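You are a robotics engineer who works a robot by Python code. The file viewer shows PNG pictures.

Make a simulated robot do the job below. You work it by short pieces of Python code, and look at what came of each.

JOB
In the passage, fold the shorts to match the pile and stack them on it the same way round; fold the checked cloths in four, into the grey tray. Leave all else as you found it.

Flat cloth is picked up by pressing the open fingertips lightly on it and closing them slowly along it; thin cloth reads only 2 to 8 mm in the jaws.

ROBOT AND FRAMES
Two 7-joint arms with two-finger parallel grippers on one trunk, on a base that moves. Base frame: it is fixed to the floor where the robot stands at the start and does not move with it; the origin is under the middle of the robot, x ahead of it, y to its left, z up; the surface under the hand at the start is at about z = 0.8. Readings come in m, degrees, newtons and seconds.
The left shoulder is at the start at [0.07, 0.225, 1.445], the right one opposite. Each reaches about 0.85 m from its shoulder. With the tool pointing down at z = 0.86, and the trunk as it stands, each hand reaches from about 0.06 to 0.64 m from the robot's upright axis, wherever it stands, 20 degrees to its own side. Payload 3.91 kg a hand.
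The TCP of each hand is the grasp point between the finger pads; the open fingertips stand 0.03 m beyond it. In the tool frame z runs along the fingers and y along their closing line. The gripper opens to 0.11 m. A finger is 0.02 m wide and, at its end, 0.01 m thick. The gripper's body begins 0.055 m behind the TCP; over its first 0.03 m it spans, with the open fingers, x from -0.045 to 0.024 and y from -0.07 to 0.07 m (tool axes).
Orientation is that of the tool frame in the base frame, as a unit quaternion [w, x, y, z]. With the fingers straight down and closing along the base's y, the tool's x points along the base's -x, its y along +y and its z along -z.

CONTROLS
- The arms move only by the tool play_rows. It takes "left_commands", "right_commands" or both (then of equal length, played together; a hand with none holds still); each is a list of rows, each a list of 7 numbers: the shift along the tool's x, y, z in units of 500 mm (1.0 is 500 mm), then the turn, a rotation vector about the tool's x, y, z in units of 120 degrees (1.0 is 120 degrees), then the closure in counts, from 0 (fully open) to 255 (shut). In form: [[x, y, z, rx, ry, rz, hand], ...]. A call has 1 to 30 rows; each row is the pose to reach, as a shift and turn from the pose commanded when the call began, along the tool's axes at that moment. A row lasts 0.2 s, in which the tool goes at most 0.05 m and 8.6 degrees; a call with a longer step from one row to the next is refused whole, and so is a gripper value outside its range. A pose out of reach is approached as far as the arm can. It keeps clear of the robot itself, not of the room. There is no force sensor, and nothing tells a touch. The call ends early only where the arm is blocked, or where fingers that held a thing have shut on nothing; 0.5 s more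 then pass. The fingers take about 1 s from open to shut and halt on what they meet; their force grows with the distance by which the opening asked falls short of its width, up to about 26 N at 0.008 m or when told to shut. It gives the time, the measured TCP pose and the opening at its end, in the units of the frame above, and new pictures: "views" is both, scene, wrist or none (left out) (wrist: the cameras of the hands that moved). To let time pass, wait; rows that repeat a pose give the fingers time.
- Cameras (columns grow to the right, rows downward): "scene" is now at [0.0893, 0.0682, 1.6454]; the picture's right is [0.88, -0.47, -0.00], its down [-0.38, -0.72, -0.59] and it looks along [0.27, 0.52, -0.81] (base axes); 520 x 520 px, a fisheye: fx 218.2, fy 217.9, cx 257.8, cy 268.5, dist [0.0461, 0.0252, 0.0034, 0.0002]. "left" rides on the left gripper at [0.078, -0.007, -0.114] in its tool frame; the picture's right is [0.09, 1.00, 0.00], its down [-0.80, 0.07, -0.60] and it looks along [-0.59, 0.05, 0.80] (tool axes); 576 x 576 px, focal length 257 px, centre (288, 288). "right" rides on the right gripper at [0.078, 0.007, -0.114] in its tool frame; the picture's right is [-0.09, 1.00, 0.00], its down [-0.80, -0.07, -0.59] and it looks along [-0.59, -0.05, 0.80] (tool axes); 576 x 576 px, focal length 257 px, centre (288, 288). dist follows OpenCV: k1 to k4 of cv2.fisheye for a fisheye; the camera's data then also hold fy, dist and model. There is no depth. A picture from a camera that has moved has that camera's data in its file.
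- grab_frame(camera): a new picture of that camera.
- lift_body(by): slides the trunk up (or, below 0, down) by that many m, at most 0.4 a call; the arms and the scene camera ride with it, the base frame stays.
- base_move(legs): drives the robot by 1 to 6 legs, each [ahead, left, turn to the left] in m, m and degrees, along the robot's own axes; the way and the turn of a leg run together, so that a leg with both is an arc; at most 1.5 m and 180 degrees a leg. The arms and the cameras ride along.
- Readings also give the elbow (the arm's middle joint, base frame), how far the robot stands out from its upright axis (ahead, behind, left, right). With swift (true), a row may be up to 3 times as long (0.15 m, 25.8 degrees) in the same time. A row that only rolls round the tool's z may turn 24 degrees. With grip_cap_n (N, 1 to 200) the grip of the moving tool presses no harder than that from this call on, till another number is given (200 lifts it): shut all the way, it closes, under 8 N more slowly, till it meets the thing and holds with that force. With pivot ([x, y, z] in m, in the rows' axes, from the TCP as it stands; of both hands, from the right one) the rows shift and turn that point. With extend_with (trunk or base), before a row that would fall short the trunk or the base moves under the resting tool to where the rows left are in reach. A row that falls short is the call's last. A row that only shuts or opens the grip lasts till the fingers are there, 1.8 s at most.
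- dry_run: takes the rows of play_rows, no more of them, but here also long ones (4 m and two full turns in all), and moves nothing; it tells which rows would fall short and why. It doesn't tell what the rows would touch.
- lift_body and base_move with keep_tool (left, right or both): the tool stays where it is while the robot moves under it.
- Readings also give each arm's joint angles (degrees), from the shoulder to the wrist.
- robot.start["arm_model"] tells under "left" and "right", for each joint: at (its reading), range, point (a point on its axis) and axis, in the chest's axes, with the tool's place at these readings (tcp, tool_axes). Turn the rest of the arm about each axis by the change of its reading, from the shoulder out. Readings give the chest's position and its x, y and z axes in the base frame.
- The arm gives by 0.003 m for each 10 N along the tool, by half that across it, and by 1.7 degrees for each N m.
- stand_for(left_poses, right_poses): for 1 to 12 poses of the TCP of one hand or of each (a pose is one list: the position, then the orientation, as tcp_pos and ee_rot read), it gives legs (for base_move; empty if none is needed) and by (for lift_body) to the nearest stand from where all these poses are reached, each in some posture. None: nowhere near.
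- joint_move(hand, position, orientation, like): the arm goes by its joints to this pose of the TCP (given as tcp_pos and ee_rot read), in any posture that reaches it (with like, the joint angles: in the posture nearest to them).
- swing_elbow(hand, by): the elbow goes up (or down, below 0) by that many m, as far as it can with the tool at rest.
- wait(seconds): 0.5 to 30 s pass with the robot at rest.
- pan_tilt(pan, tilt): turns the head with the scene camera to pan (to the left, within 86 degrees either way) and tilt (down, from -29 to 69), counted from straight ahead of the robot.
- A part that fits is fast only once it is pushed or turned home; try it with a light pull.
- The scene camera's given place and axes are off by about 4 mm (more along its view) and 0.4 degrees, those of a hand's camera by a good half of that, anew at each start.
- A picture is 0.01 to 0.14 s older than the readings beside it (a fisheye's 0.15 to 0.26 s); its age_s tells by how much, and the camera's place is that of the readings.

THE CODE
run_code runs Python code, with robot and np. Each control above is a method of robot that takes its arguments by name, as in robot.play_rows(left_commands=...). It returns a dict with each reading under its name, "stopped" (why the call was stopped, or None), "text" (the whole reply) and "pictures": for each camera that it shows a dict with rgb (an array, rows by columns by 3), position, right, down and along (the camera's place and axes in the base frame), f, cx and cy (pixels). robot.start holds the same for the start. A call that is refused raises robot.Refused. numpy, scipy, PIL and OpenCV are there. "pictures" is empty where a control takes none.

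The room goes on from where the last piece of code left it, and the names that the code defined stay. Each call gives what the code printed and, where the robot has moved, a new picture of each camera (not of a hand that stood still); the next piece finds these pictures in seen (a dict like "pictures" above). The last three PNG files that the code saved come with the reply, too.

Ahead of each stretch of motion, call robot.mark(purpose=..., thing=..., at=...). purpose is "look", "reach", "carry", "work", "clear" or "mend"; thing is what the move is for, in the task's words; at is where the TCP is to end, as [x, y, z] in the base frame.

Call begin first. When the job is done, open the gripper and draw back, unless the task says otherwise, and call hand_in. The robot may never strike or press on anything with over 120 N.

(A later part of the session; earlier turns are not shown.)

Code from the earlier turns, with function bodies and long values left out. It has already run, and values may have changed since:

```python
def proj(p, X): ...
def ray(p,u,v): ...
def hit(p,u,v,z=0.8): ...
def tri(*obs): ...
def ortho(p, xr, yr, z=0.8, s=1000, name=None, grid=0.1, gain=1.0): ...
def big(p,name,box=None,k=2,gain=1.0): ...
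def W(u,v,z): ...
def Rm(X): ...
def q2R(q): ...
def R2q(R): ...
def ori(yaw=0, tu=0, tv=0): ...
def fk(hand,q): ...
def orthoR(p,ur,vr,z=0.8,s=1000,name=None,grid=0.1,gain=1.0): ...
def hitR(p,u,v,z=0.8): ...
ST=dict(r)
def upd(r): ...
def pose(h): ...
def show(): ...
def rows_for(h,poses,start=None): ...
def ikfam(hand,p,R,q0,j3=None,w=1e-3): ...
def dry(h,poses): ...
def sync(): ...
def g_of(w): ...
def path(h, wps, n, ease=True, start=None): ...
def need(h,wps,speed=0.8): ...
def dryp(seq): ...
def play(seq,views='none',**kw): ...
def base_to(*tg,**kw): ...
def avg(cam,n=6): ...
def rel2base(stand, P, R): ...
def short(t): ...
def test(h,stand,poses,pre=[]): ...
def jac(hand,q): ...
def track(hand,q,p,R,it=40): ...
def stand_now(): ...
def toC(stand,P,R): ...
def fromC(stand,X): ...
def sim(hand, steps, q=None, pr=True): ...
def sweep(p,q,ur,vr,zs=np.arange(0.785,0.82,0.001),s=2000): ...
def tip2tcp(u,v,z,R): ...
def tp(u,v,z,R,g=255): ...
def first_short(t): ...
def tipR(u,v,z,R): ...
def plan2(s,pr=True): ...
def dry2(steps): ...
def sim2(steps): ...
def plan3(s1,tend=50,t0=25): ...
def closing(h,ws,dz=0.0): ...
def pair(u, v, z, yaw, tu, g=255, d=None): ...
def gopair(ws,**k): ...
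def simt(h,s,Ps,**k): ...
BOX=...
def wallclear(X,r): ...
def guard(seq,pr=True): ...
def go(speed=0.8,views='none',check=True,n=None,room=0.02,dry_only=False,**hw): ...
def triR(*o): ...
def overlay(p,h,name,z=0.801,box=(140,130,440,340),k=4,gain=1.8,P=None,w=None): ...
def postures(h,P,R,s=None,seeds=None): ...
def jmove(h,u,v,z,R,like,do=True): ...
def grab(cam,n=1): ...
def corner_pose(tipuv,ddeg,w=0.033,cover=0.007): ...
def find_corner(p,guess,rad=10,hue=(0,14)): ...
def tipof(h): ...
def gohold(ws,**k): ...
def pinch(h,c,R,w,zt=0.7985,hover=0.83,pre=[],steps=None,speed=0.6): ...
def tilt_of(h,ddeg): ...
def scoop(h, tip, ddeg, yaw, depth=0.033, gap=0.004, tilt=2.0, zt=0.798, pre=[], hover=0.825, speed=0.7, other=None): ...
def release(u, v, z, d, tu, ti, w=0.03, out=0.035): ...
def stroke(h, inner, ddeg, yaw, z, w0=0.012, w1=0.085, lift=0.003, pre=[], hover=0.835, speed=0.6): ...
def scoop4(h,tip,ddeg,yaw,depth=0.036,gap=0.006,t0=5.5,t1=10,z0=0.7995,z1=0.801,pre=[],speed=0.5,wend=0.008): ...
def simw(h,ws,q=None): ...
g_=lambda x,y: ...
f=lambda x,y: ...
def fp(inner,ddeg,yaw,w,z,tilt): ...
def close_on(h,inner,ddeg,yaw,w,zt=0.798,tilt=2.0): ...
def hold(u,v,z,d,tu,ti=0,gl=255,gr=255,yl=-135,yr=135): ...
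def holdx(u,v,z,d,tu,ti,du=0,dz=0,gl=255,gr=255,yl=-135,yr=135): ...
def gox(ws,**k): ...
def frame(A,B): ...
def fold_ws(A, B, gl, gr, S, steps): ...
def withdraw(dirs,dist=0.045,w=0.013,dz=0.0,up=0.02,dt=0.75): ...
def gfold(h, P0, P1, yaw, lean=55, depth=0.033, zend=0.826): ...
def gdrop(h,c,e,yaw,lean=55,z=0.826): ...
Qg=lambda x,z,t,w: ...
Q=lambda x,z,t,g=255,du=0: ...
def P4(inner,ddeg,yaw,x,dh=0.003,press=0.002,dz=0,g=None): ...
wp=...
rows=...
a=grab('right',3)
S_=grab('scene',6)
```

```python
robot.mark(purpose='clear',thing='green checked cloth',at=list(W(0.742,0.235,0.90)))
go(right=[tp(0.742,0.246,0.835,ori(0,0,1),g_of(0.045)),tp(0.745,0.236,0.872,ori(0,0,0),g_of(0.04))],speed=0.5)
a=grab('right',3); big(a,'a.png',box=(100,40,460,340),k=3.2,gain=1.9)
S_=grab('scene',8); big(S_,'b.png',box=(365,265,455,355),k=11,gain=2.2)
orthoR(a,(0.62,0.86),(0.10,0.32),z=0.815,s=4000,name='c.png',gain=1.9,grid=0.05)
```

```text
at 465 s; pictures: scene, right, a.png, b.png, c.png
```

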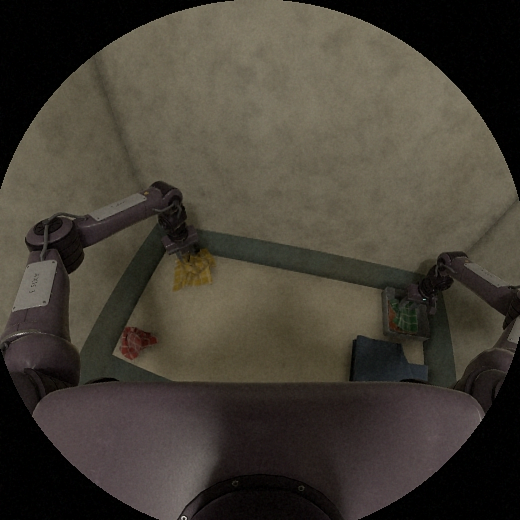

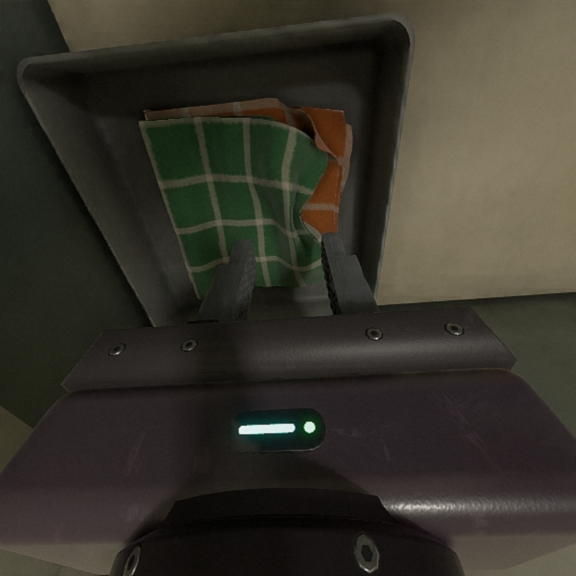

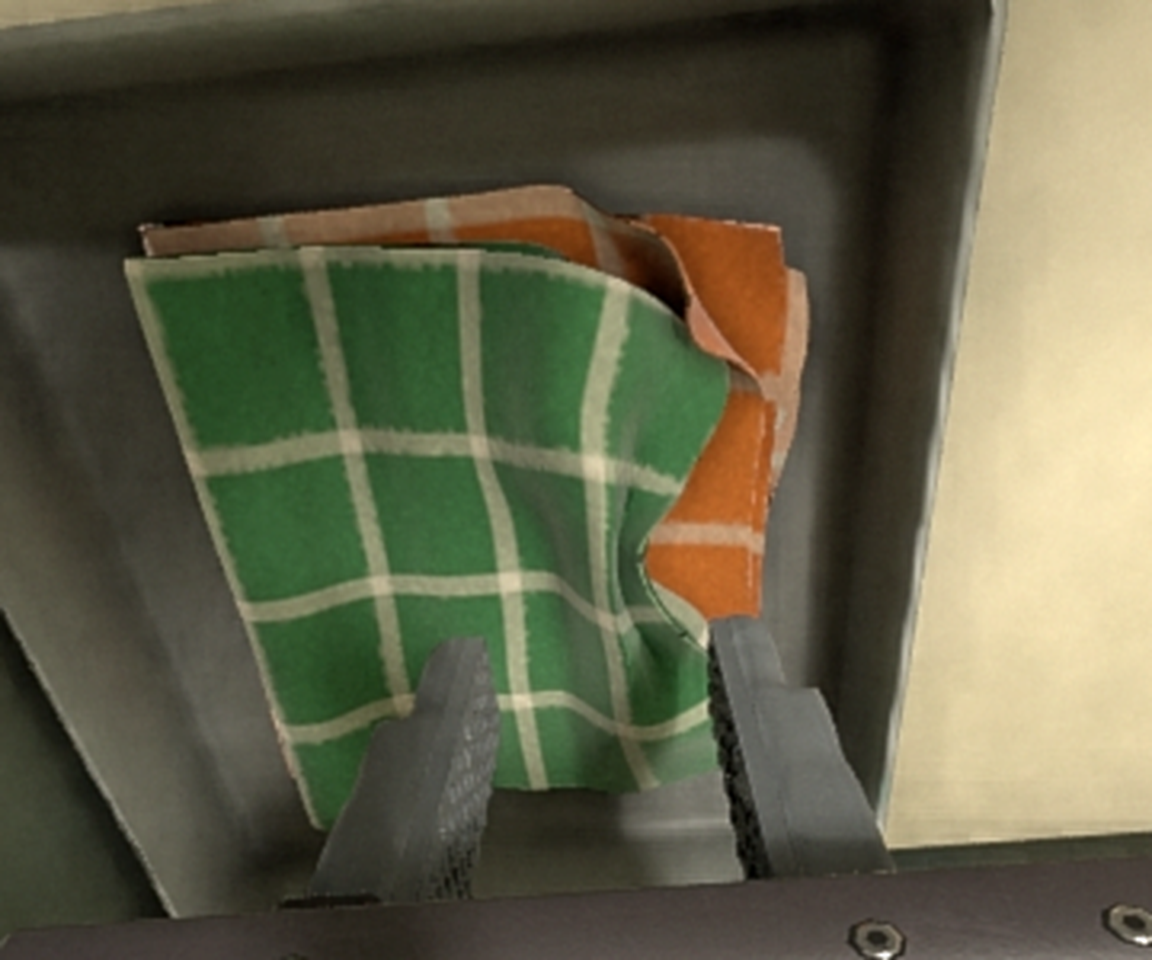

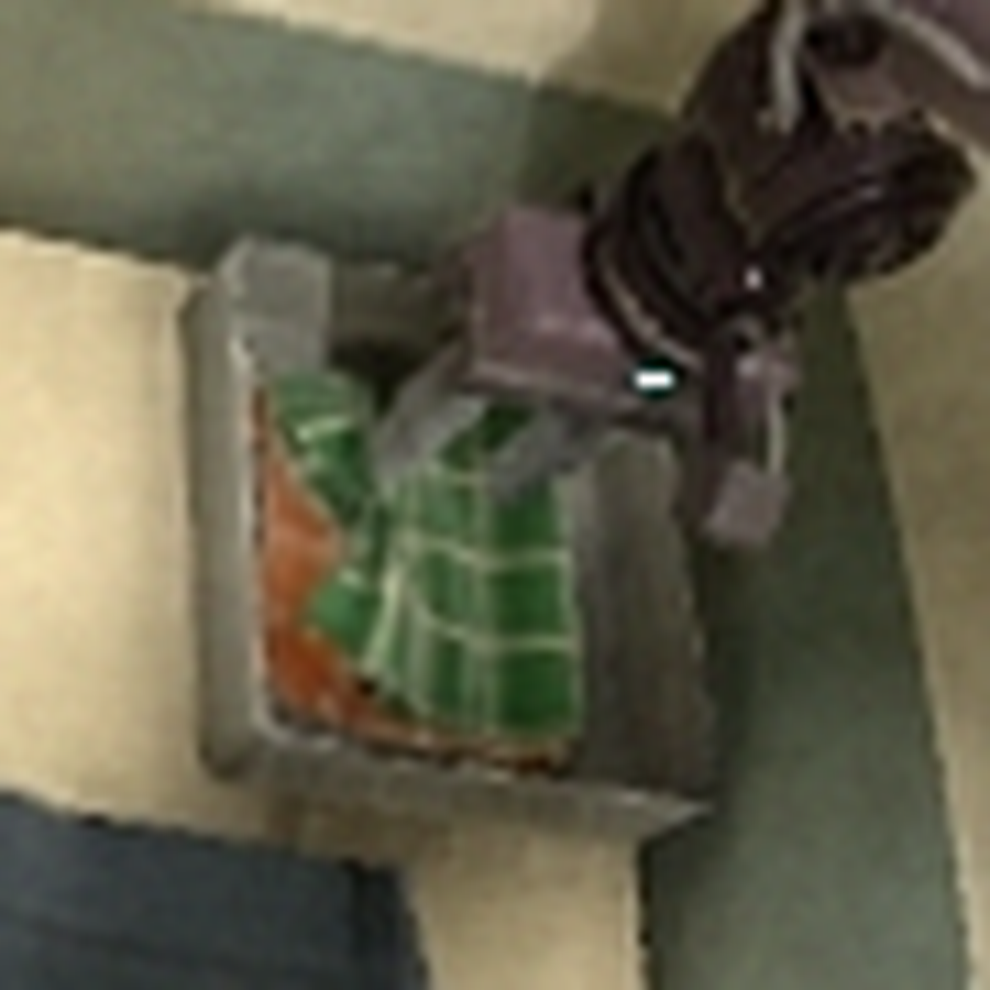

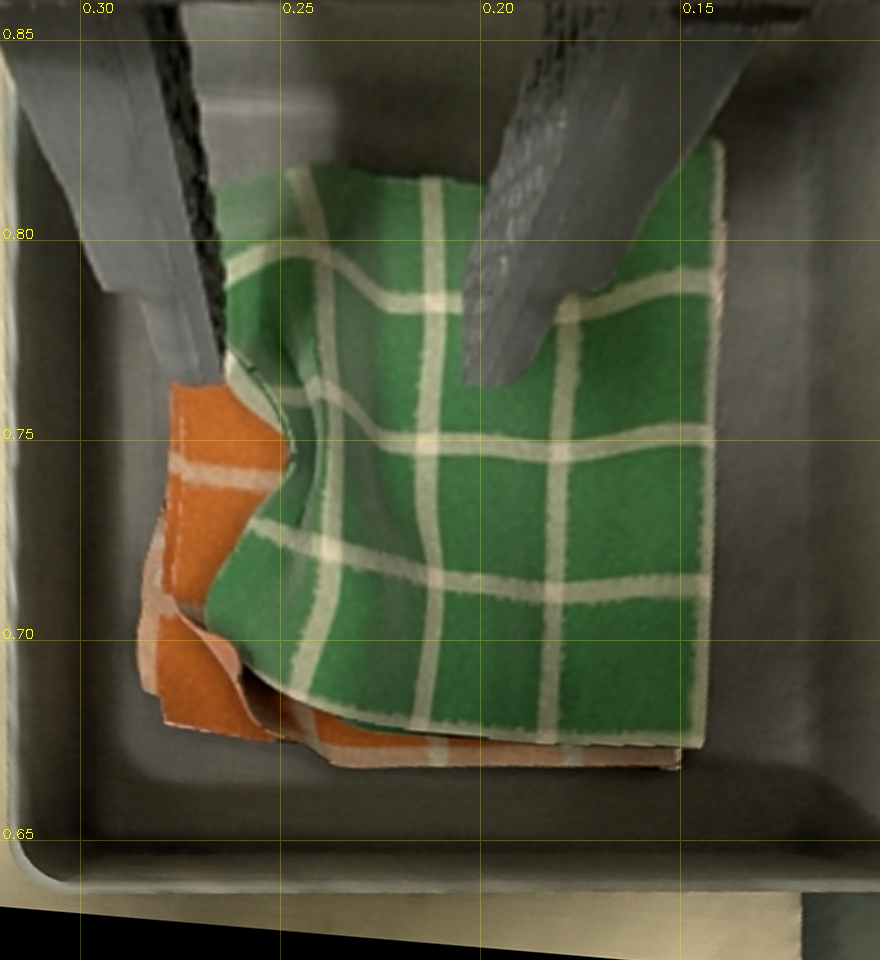

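```python
robot.mark(purpose='mend',thing='green checked cloth',at=list(W(0.745,0.228,0.84)))
def RS(w,dz=0,zo=0.807,zi=0.8125,vo=0.264,u=0.745):
    t=np.degrees(np.arctan((zi-zo)/(w+0.01))); return tp(u,vo-w/2,(zo+zi)/2+dz,ori(0,0,-t),g_of(w))
go(right=[RS(0.052,0.03),RS(0.052)],speed=0.35)
print(tipof('right').round(4),tilt_of('right',-90),ST['right_opening']); a=grab('right',2); big(a,'a.png',box=(60,0,560,340),k=2.4,gain=1.9)
play({'right':[RS(w) for w in (0.056,0.06,0.064,0.068,0.072)]})
print(tipof('right').round(4),tilt_of('right',-90),ST['right_opening']); b=grab('right',2); big(b,'b.png',box=(60,0,560,340),k=2.4,gain=1.9)
S_=grab('scene',8); big(S_,'c.png',box=(365,265,455,355),k=11,gain=2.2)
```

```text
[0.745  0.2378 0.8098] 4.82 0.0522
[0.7457 0.2291 0.8097] 3.54 0.0725
at 468 s; pictures: scene, right, a.png, b.png, c.png
```

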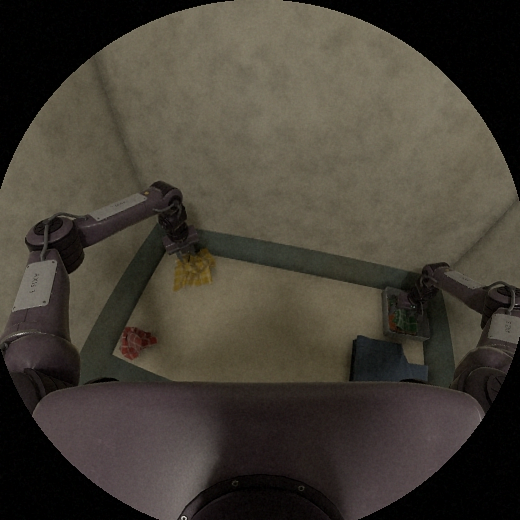

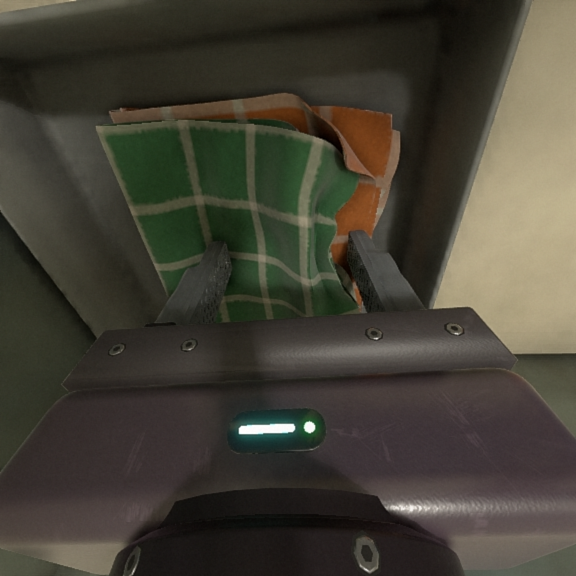

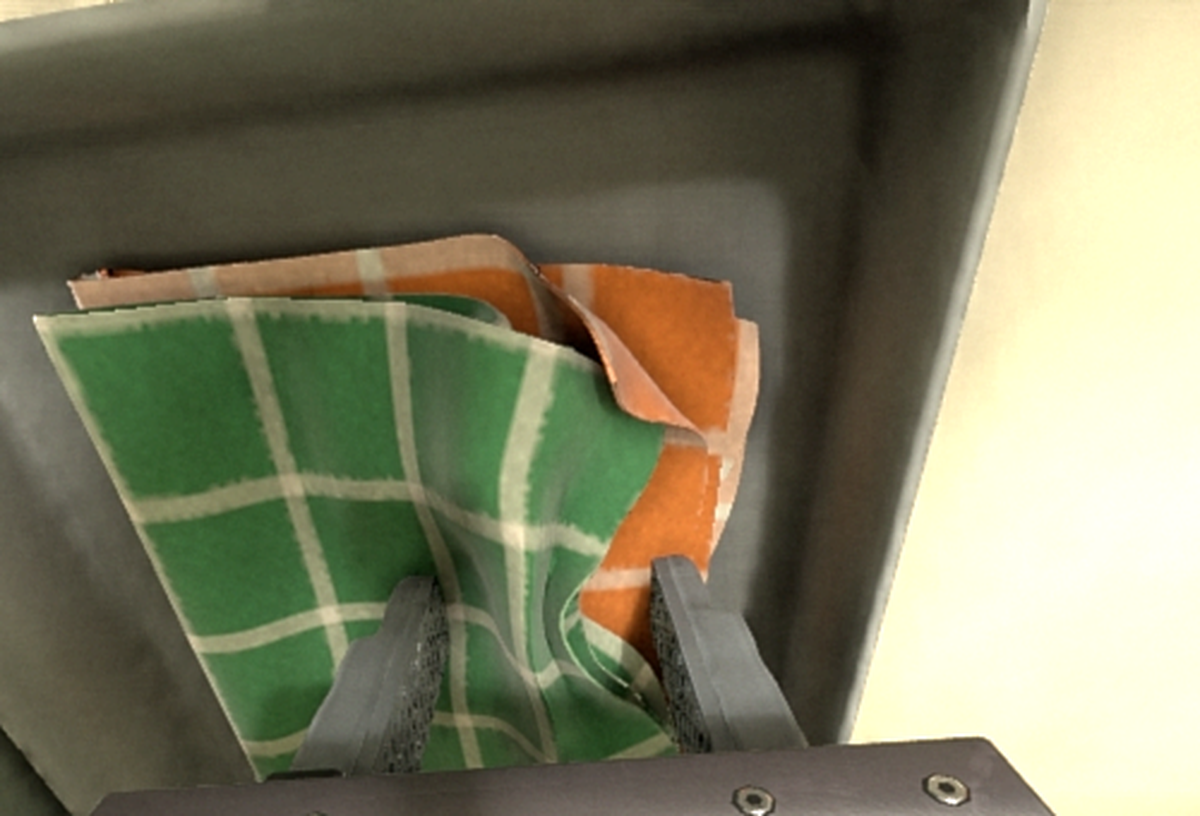

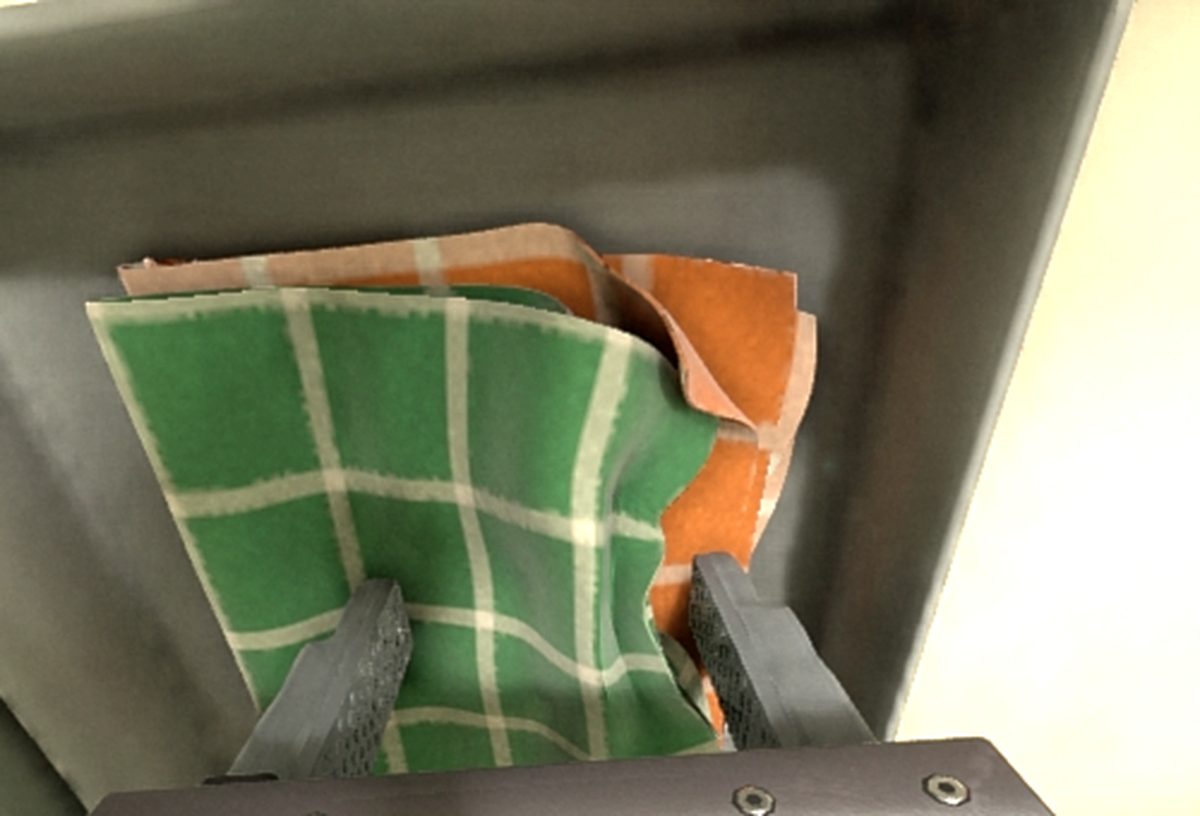

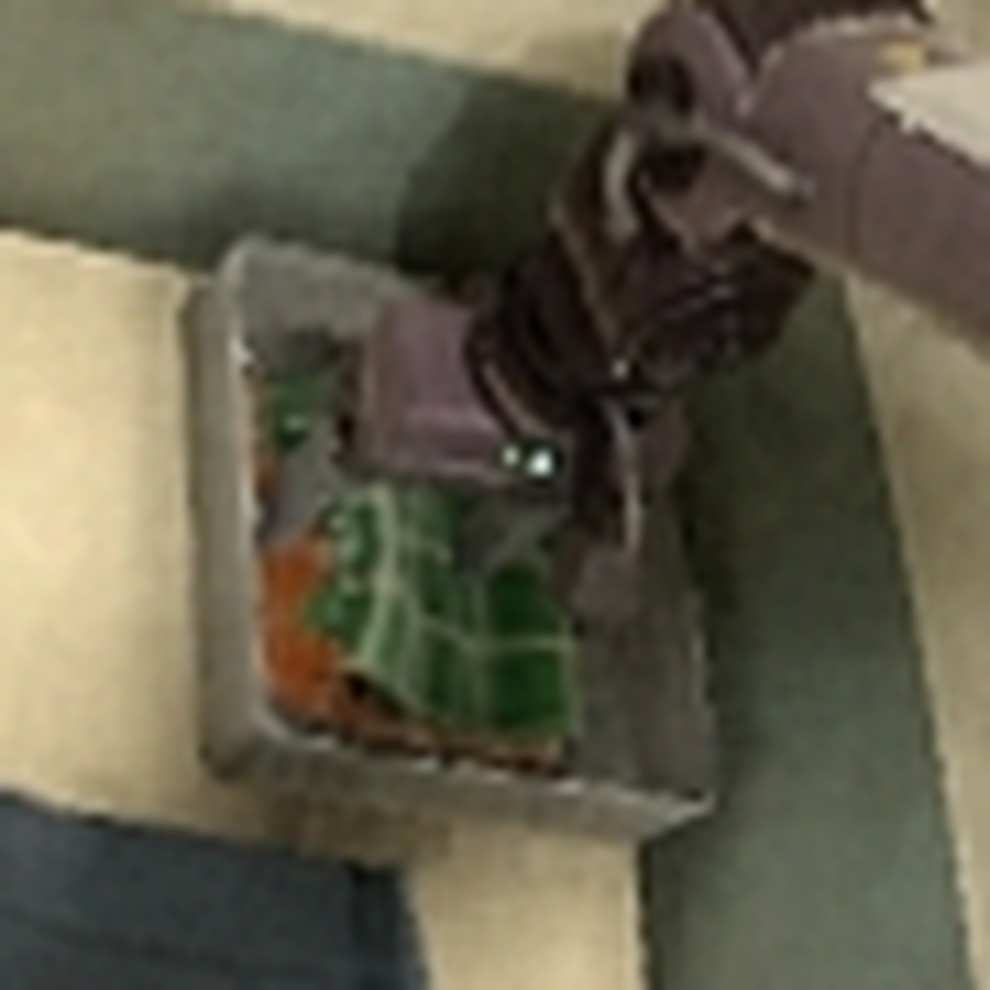

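```python
robot.mark(purpose='clear',thing='green checked cloth',at=list(W(0.75,0.29,0.91)))
go(right=[tp(0.745,0.229,0.84,ori(0,0,-4),g_of(0.07)),tp(0.748,0.245,0.872,ori(0,0,-8),g_of(0.055)),tp(0.75,0.275,0.88,ori(0,0,-16),g_of(0.045))],speed=0.6)
a=grab('right',4); big(a,'a.png',box=(130,60,400,320),k=4,gain=2.0)
S_=grab('scene',8); big(S_,'b.png',box=(365,265,455,355),k=11,gain=2.2)
orthoR(a,(0.62,0.86),(0.10,0.32),z=0.812,s=4000,name='c.png',gain=1.9,grid=0.05)
```

```text
at 470 s; pictures: scene, right, a.png, b.png, c.png
```

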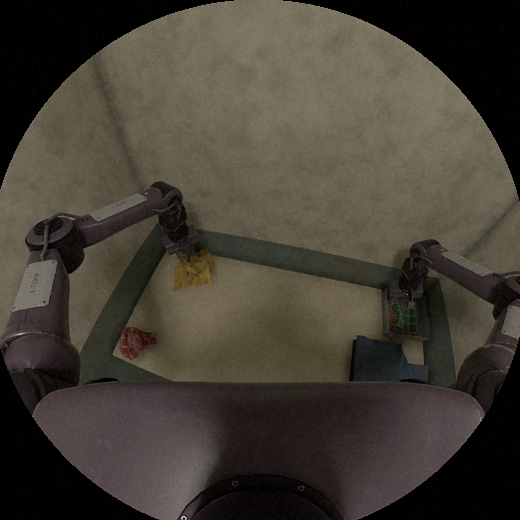

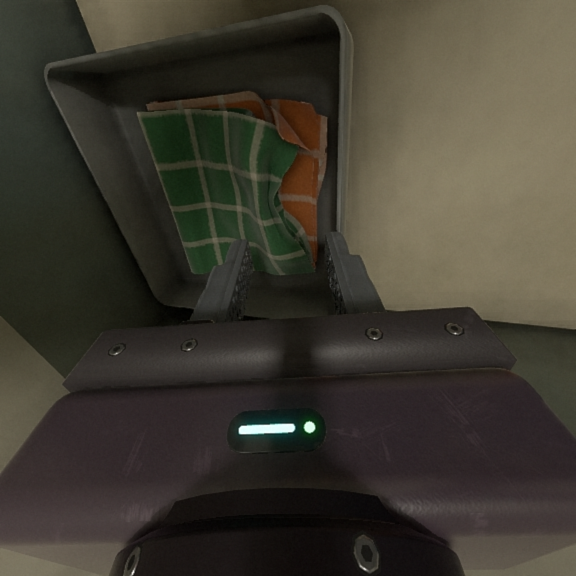

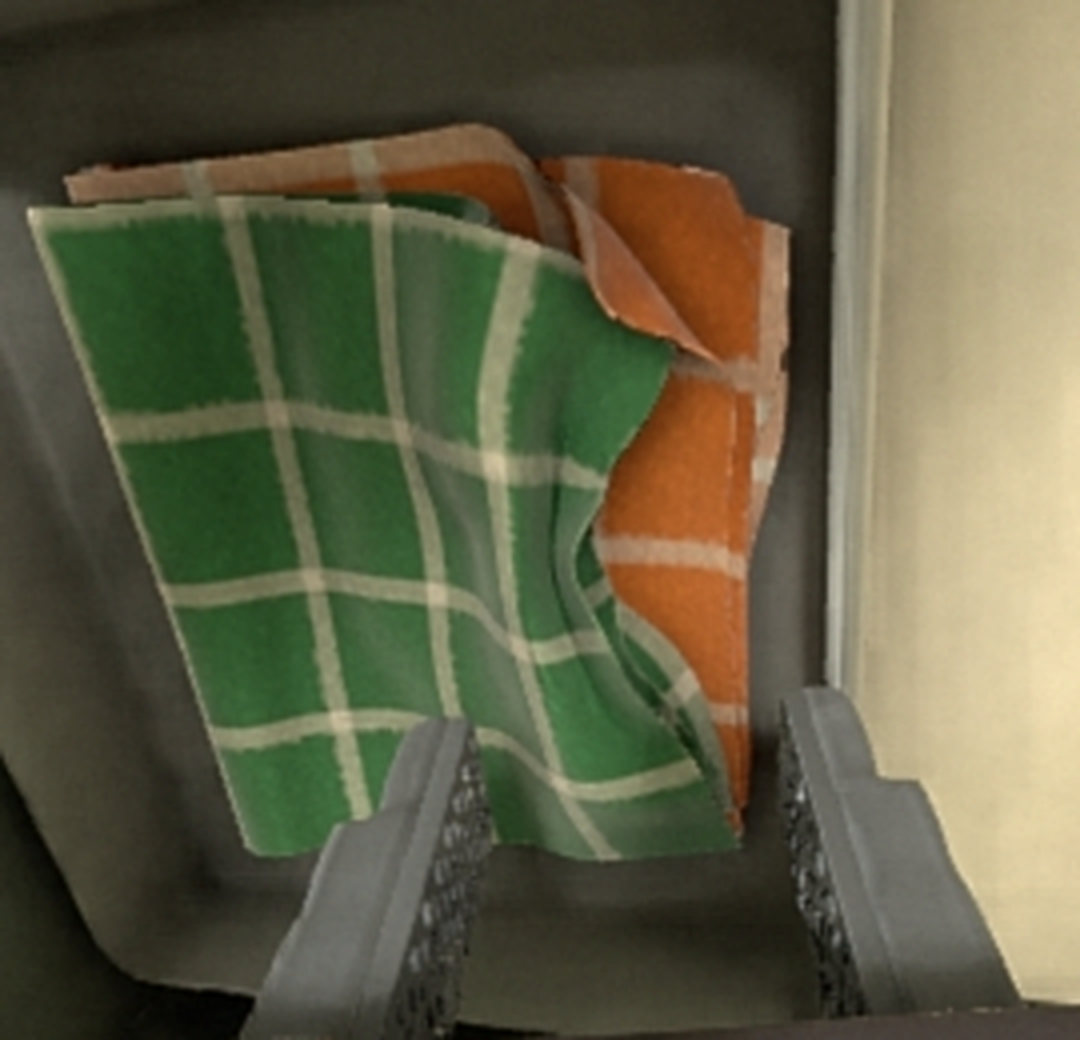

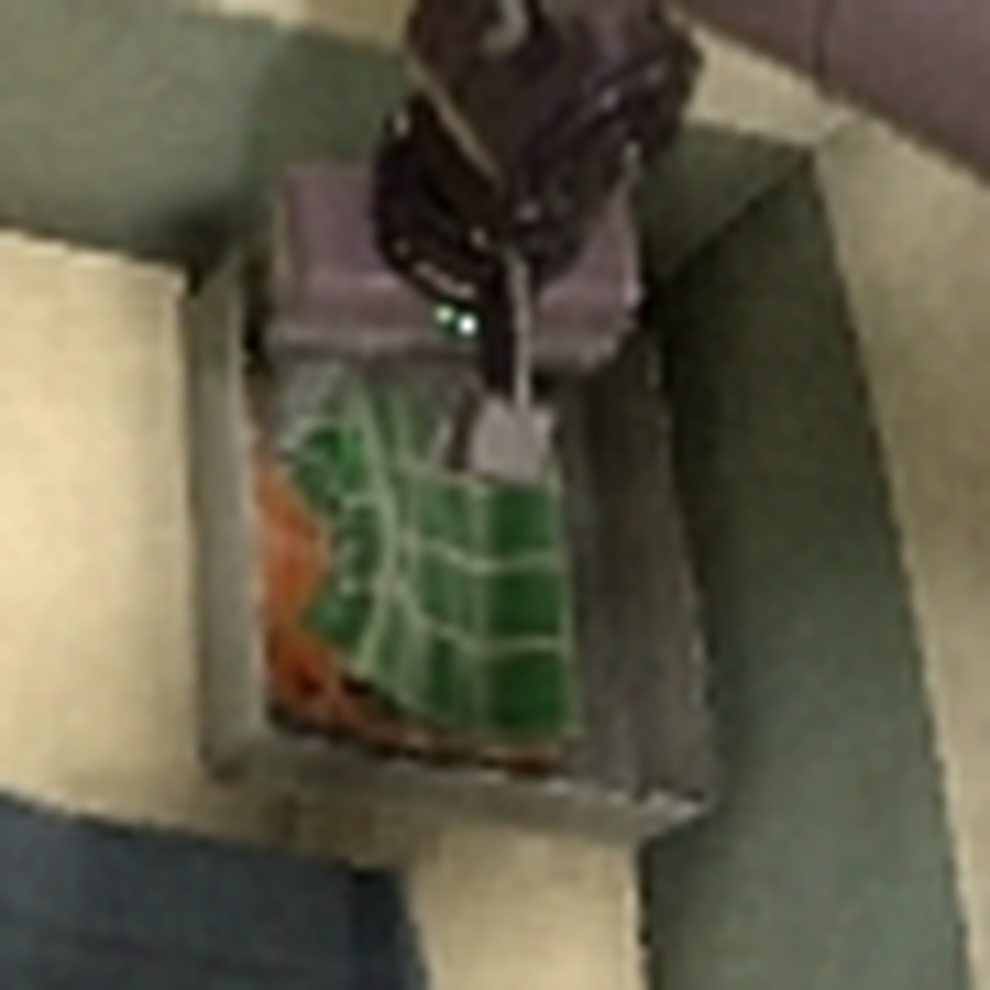

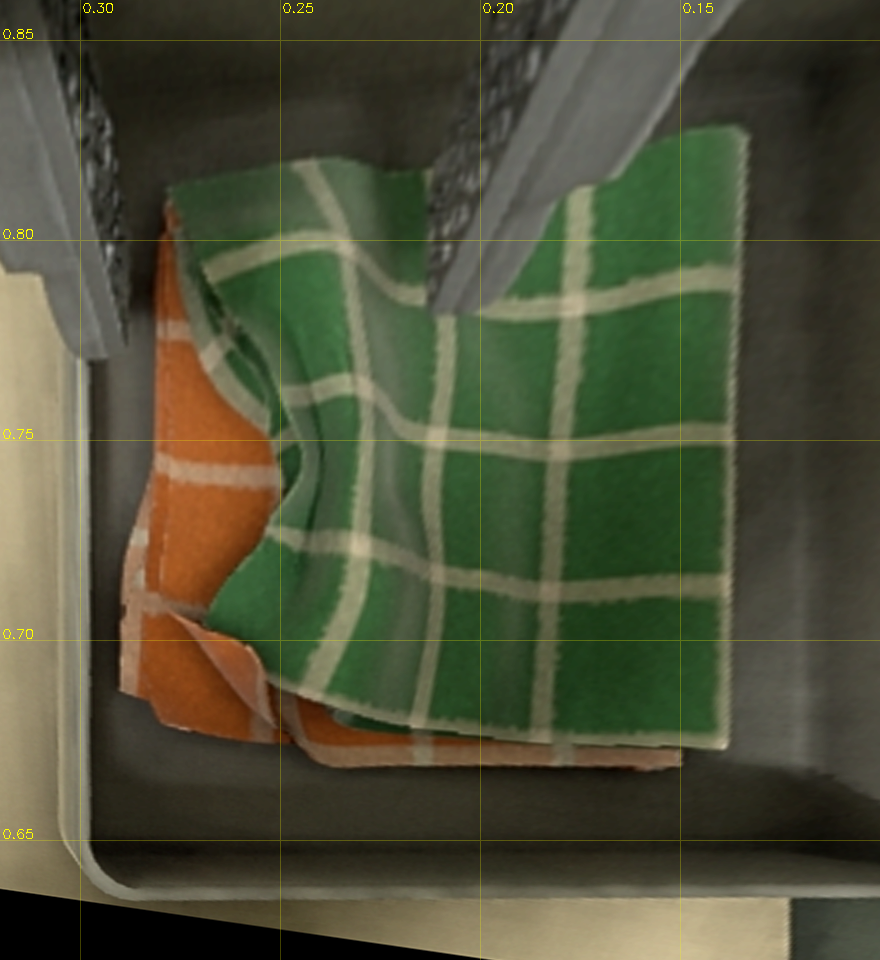

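```python
robot.mark(purpose='mend',thing='orange checked cloth',at=list(W(0.688,0.268,0.836)))
O=ori(0,0,8)
wp=[tp(0.725,0.245,0.865,ori(0,0,2),255),tp(0.711,0.245,0.836,O),tp(0.703,0.254,0.822,O),tp(0.695,0.264,0.808,O),tp(0.692,0.268,0.8045,O),tp(0.686,0.274,0.8045,O)]
go(right=wp,speed=0.4)
print(tipof('right').round(4),ST['right_opening']); a=grab('right',2); big(a,'a.png',box=(60,60,460,340),k=2.8,gain=1.9)
go(right=[tp(0.686,0.272,0.83,O),tp(0.715,0.258,0.862,ori(0,0,2),g_of(0.03)),tp(0.748,0.243,0.865,ori(0,0,-3),g_of(0.046))],speed=0.6)
a=grab('right',4); big(a,'b.png',box=(130,60,400,320),k=4,gain=2.0)
orthoR(a,(0.62,0.86),(0.10,0.32),z=0.812,s=4000,name='c.png',gain=1.9,grid=0.05)
```

```text
[0.6885 0.273  0.8108] 0.0
at 474 s; pictures: scene, right, a.png, b.png, c.png
```

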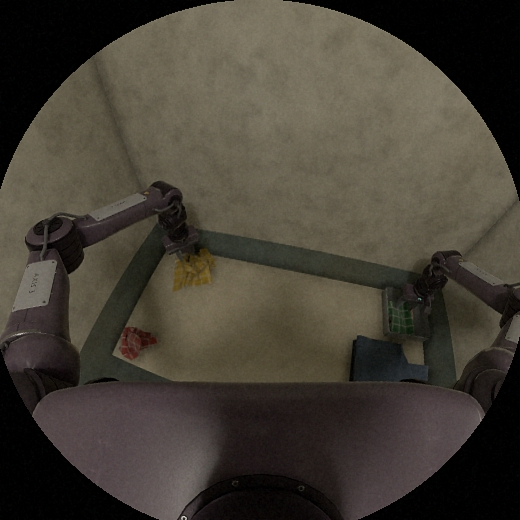

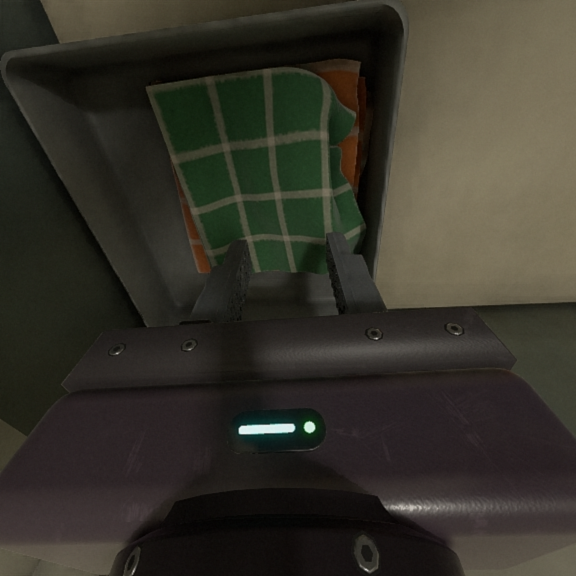

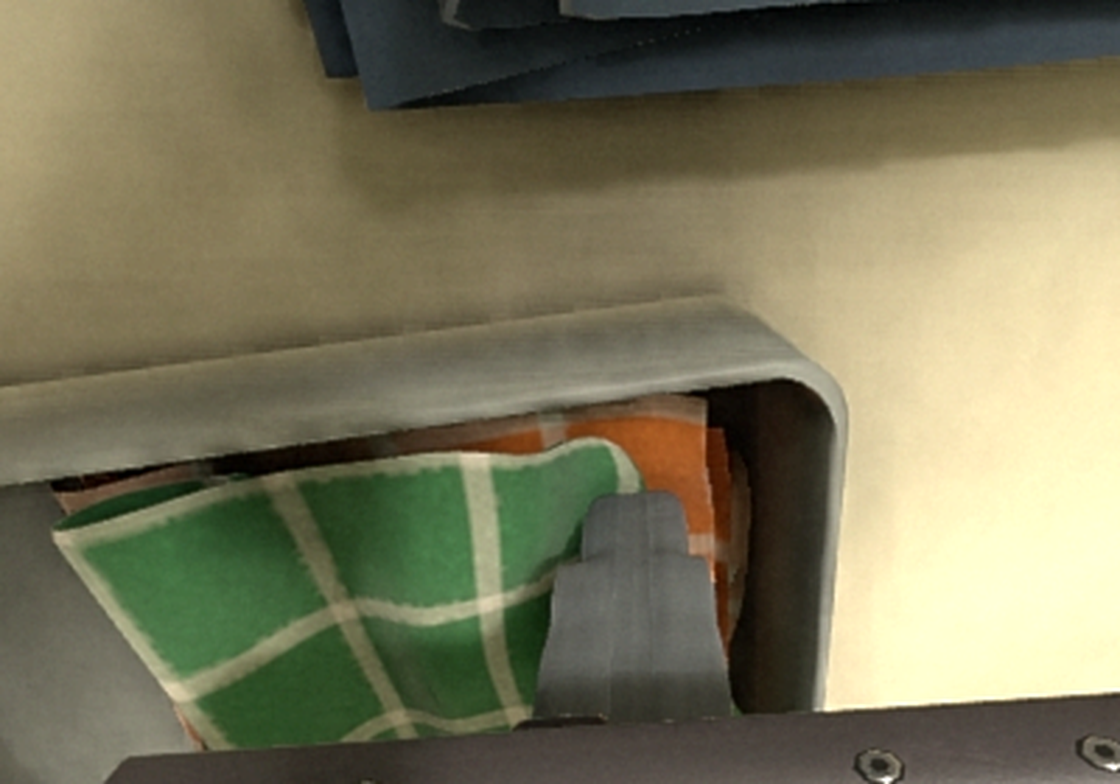

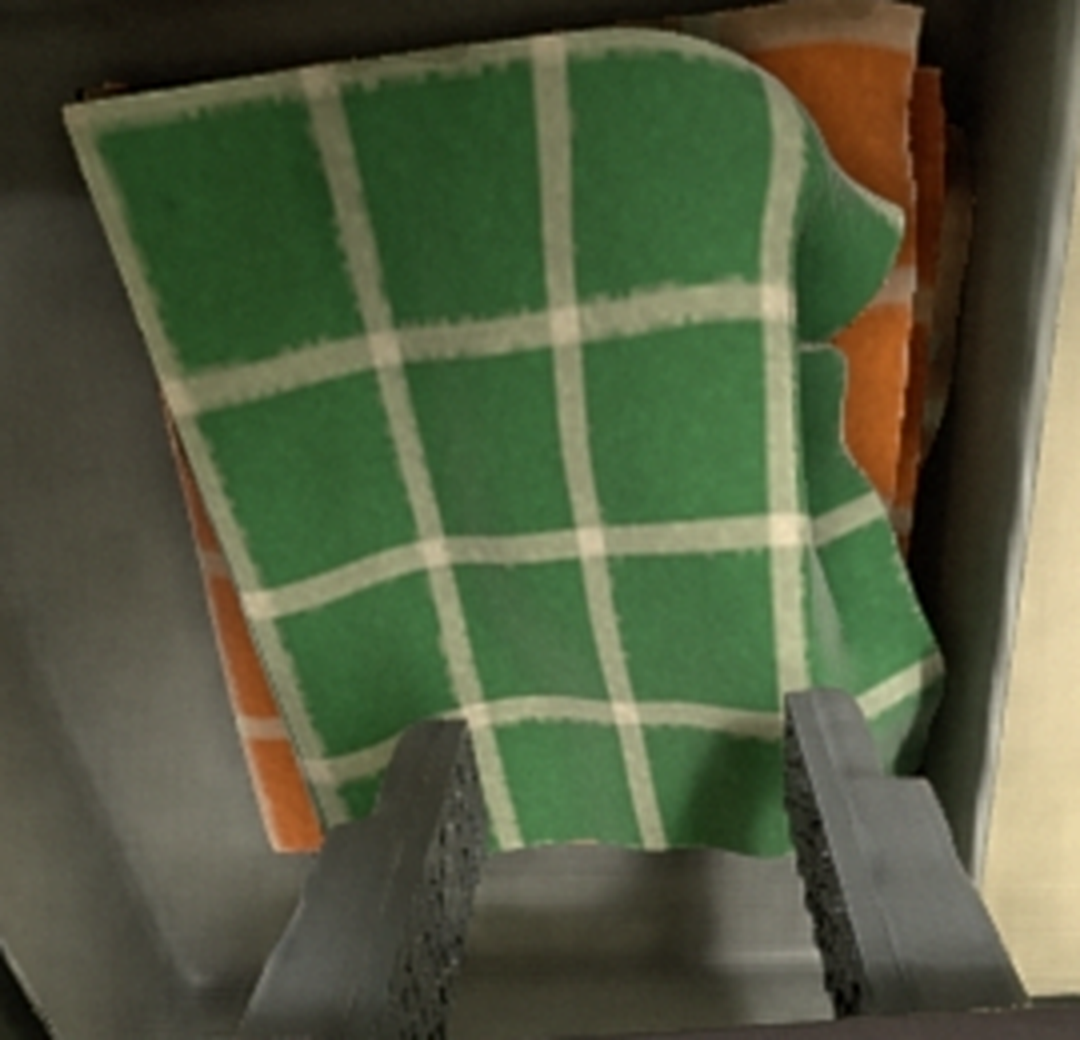

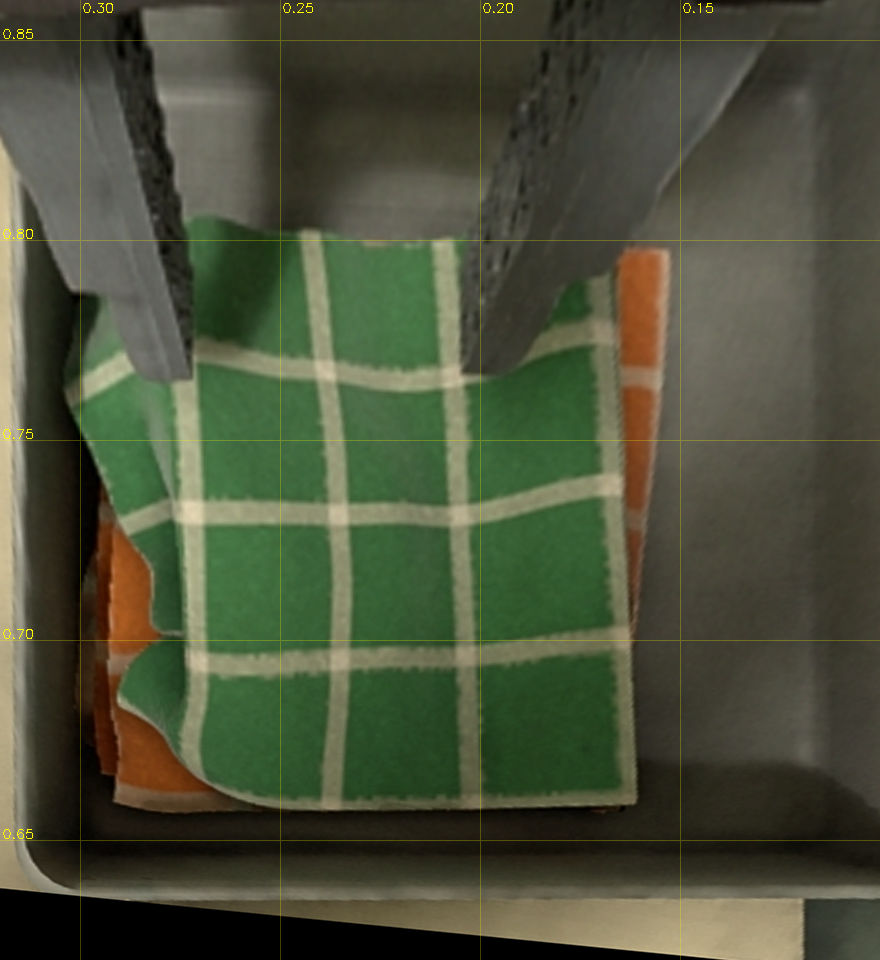

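```python
S_=grab('scene',10); big(S_,'a.png',box=(375,280,435,345),k=16,gain=2.3)
big(a,'b.png',box=(110,40,410,320),k=3.6,gain=2.0)
print(BOX)
```

```text
[[-0.05  -0.075 -0.055]
 [-0.05  -0.075 -0.11 ]
 [-0.05   0.075 -0.055]
 [-0.05   0.075 -0.11 ]
 [ 0.03  -0.075 -0.055]
 [ 0.03  -0.075 -0.11 ]
 [ 0.03   0.075 -0.055]
 [ 0.03   0.075 -0.11 ]
 [ 0.1    0.    -0.125]
 [ 0.07   0.    -0.1  ]]
at 474 s; pictures: a.png, b.png
```

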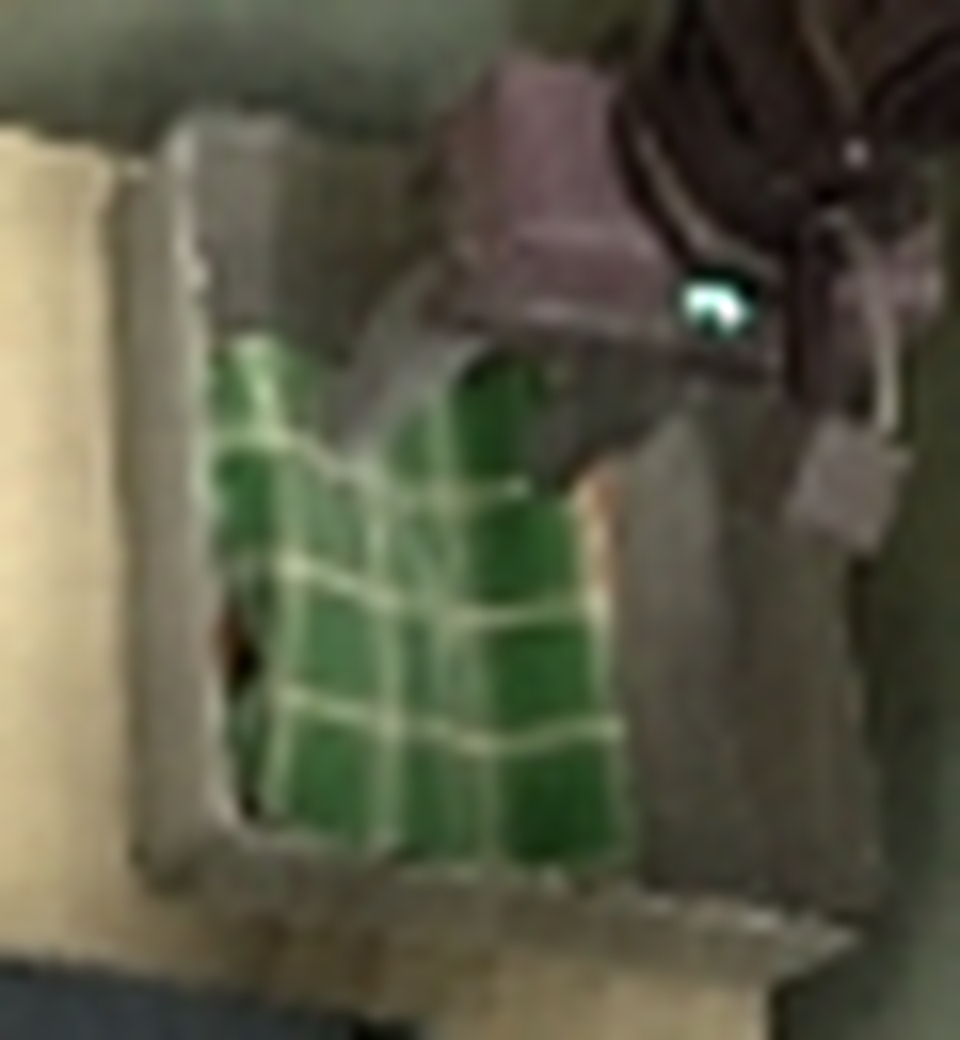

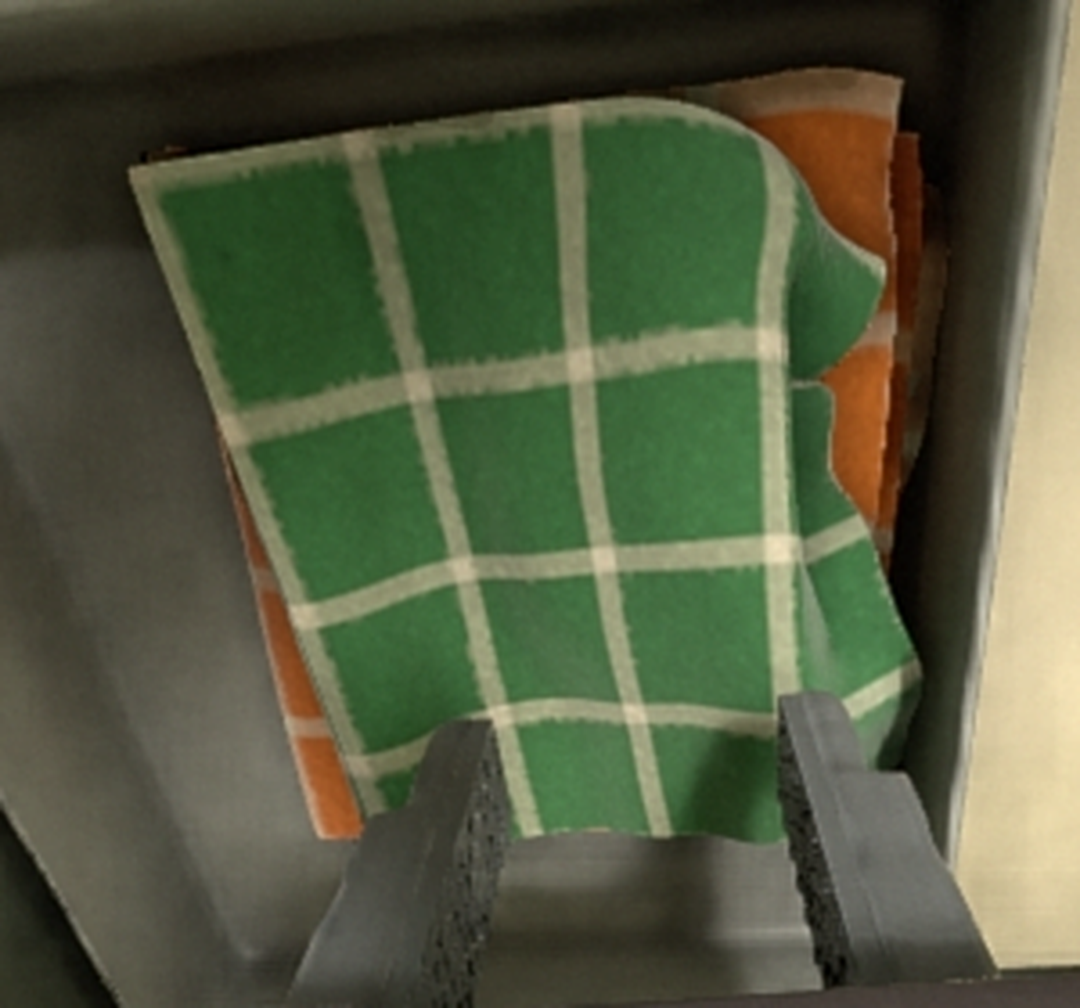

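```python
A=lambda x,y:(a,110+x/3.6,40+y/3.6); Sx=lambda x,y:(S_,375+x/16,280+y/16)
for p,q in [((235,430),(612,725)),((305,615),(598,605)),((418,385),(490,748)),((462,570),(455,622)),((580,362),(388,722)),((603,556),(380,600)),((770,342),(288,698)),((778,550),(292,567))]:
    print(triR(A(*p),Sx(*q)))
def FP(w,t,zi=0.812,vi=0.205,u=0.727,dz=0,g=None):
    # inner (+v) finger's pad edge at (vi, zi); tips lean t toward the wall
    return tp(u,vi-w/2*np.cos(np.radians(t)),zi+(w/2+0.005)*np.sin(np.radians(t))+dz,ori(0,0,-t),g_of(w) if g is None else g)
go(right=[FP(0.044,9,dz=0.035),FP(0.044,9)],dry_only=True)
```

```text
(array([0.7001, 0.1676, 0.816 ]), [[0.1, -0.5], [0.0, -0.1]])
(array([0.7353, 0.1689, 0.816 ]), [[-1.9, -2.7], [-0.2, -0.5]])
(array([0.6949, 0.2007, 0.8057]), [[-2.8, -3.1], [-0.4, -0.5]])
(array([0.7345, 0.2001, 0.7954]), [[-1.4, -2.7], [-0.2, -0.5]])
(array([0.6935, 0.2348, 0.8125]), [[-1.3, -2.3], [-0.2, -0.4]])
(array([0.7276, 0.2352, 0.814 ]), [[-1.5, -3.8], [-0.1, -0.7]])
(array([0.6916, 0.2693, 0.8213]), [[-1.5, -3.4], [-0.2, -0.5]])
(array([0.7242, 0.2702, 0.8295]), [[-1.2, -4.3], [-0.1, -0.7]])
   right least wall room 0.014 hand row 1 end q [  68   65 -115   56  -49    6  102]
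every row is in reach
at 474 s; pictures: scene
```

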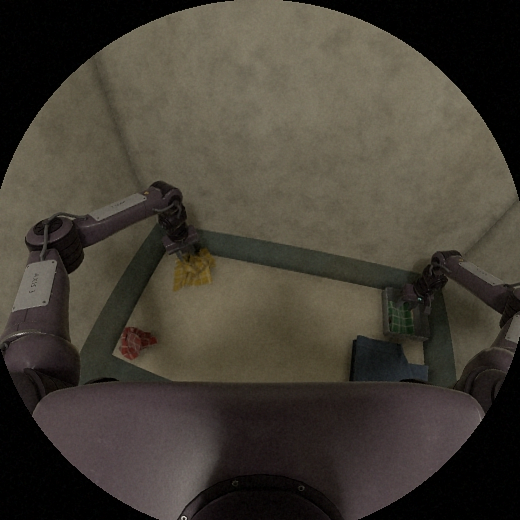

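```python
robot.mark(purpose='mend',thing='green checked cloth',at=list(W(0.727,0.207,0.845)))
go(right=[FP(0.045,10,zi=0.813,vi=0.208,dz=0.035),FP(0.045,10,zi=0.813,vi=0.208)],speed=0.45,room=0.012)
print(tipof('right').round(4)); a=grab('right',2); big(a,'a.png',box=(100,60,460,340),k=3,gain=2)
rows=[FP(w,10,zi=0.813,vi=0.208) for w in np.linspace(0.045,0.013,9)[1:]]+[FP(0.006,10,zi=0.8135,vi=0.208,g=255)]*2
play({'right':rows}); print(tipof('right').round(4),ST['right_opening']); b=grab('right',2); big(b,'b.png',box=(100,60,460,340),k=3,gain=2)
```

```text
[0.7273 0.1857 0.817 ]
[0.7267 0.2044 0.8143] 0.0029
at 478 s; pictures: scene, right, a.png, b.png
```

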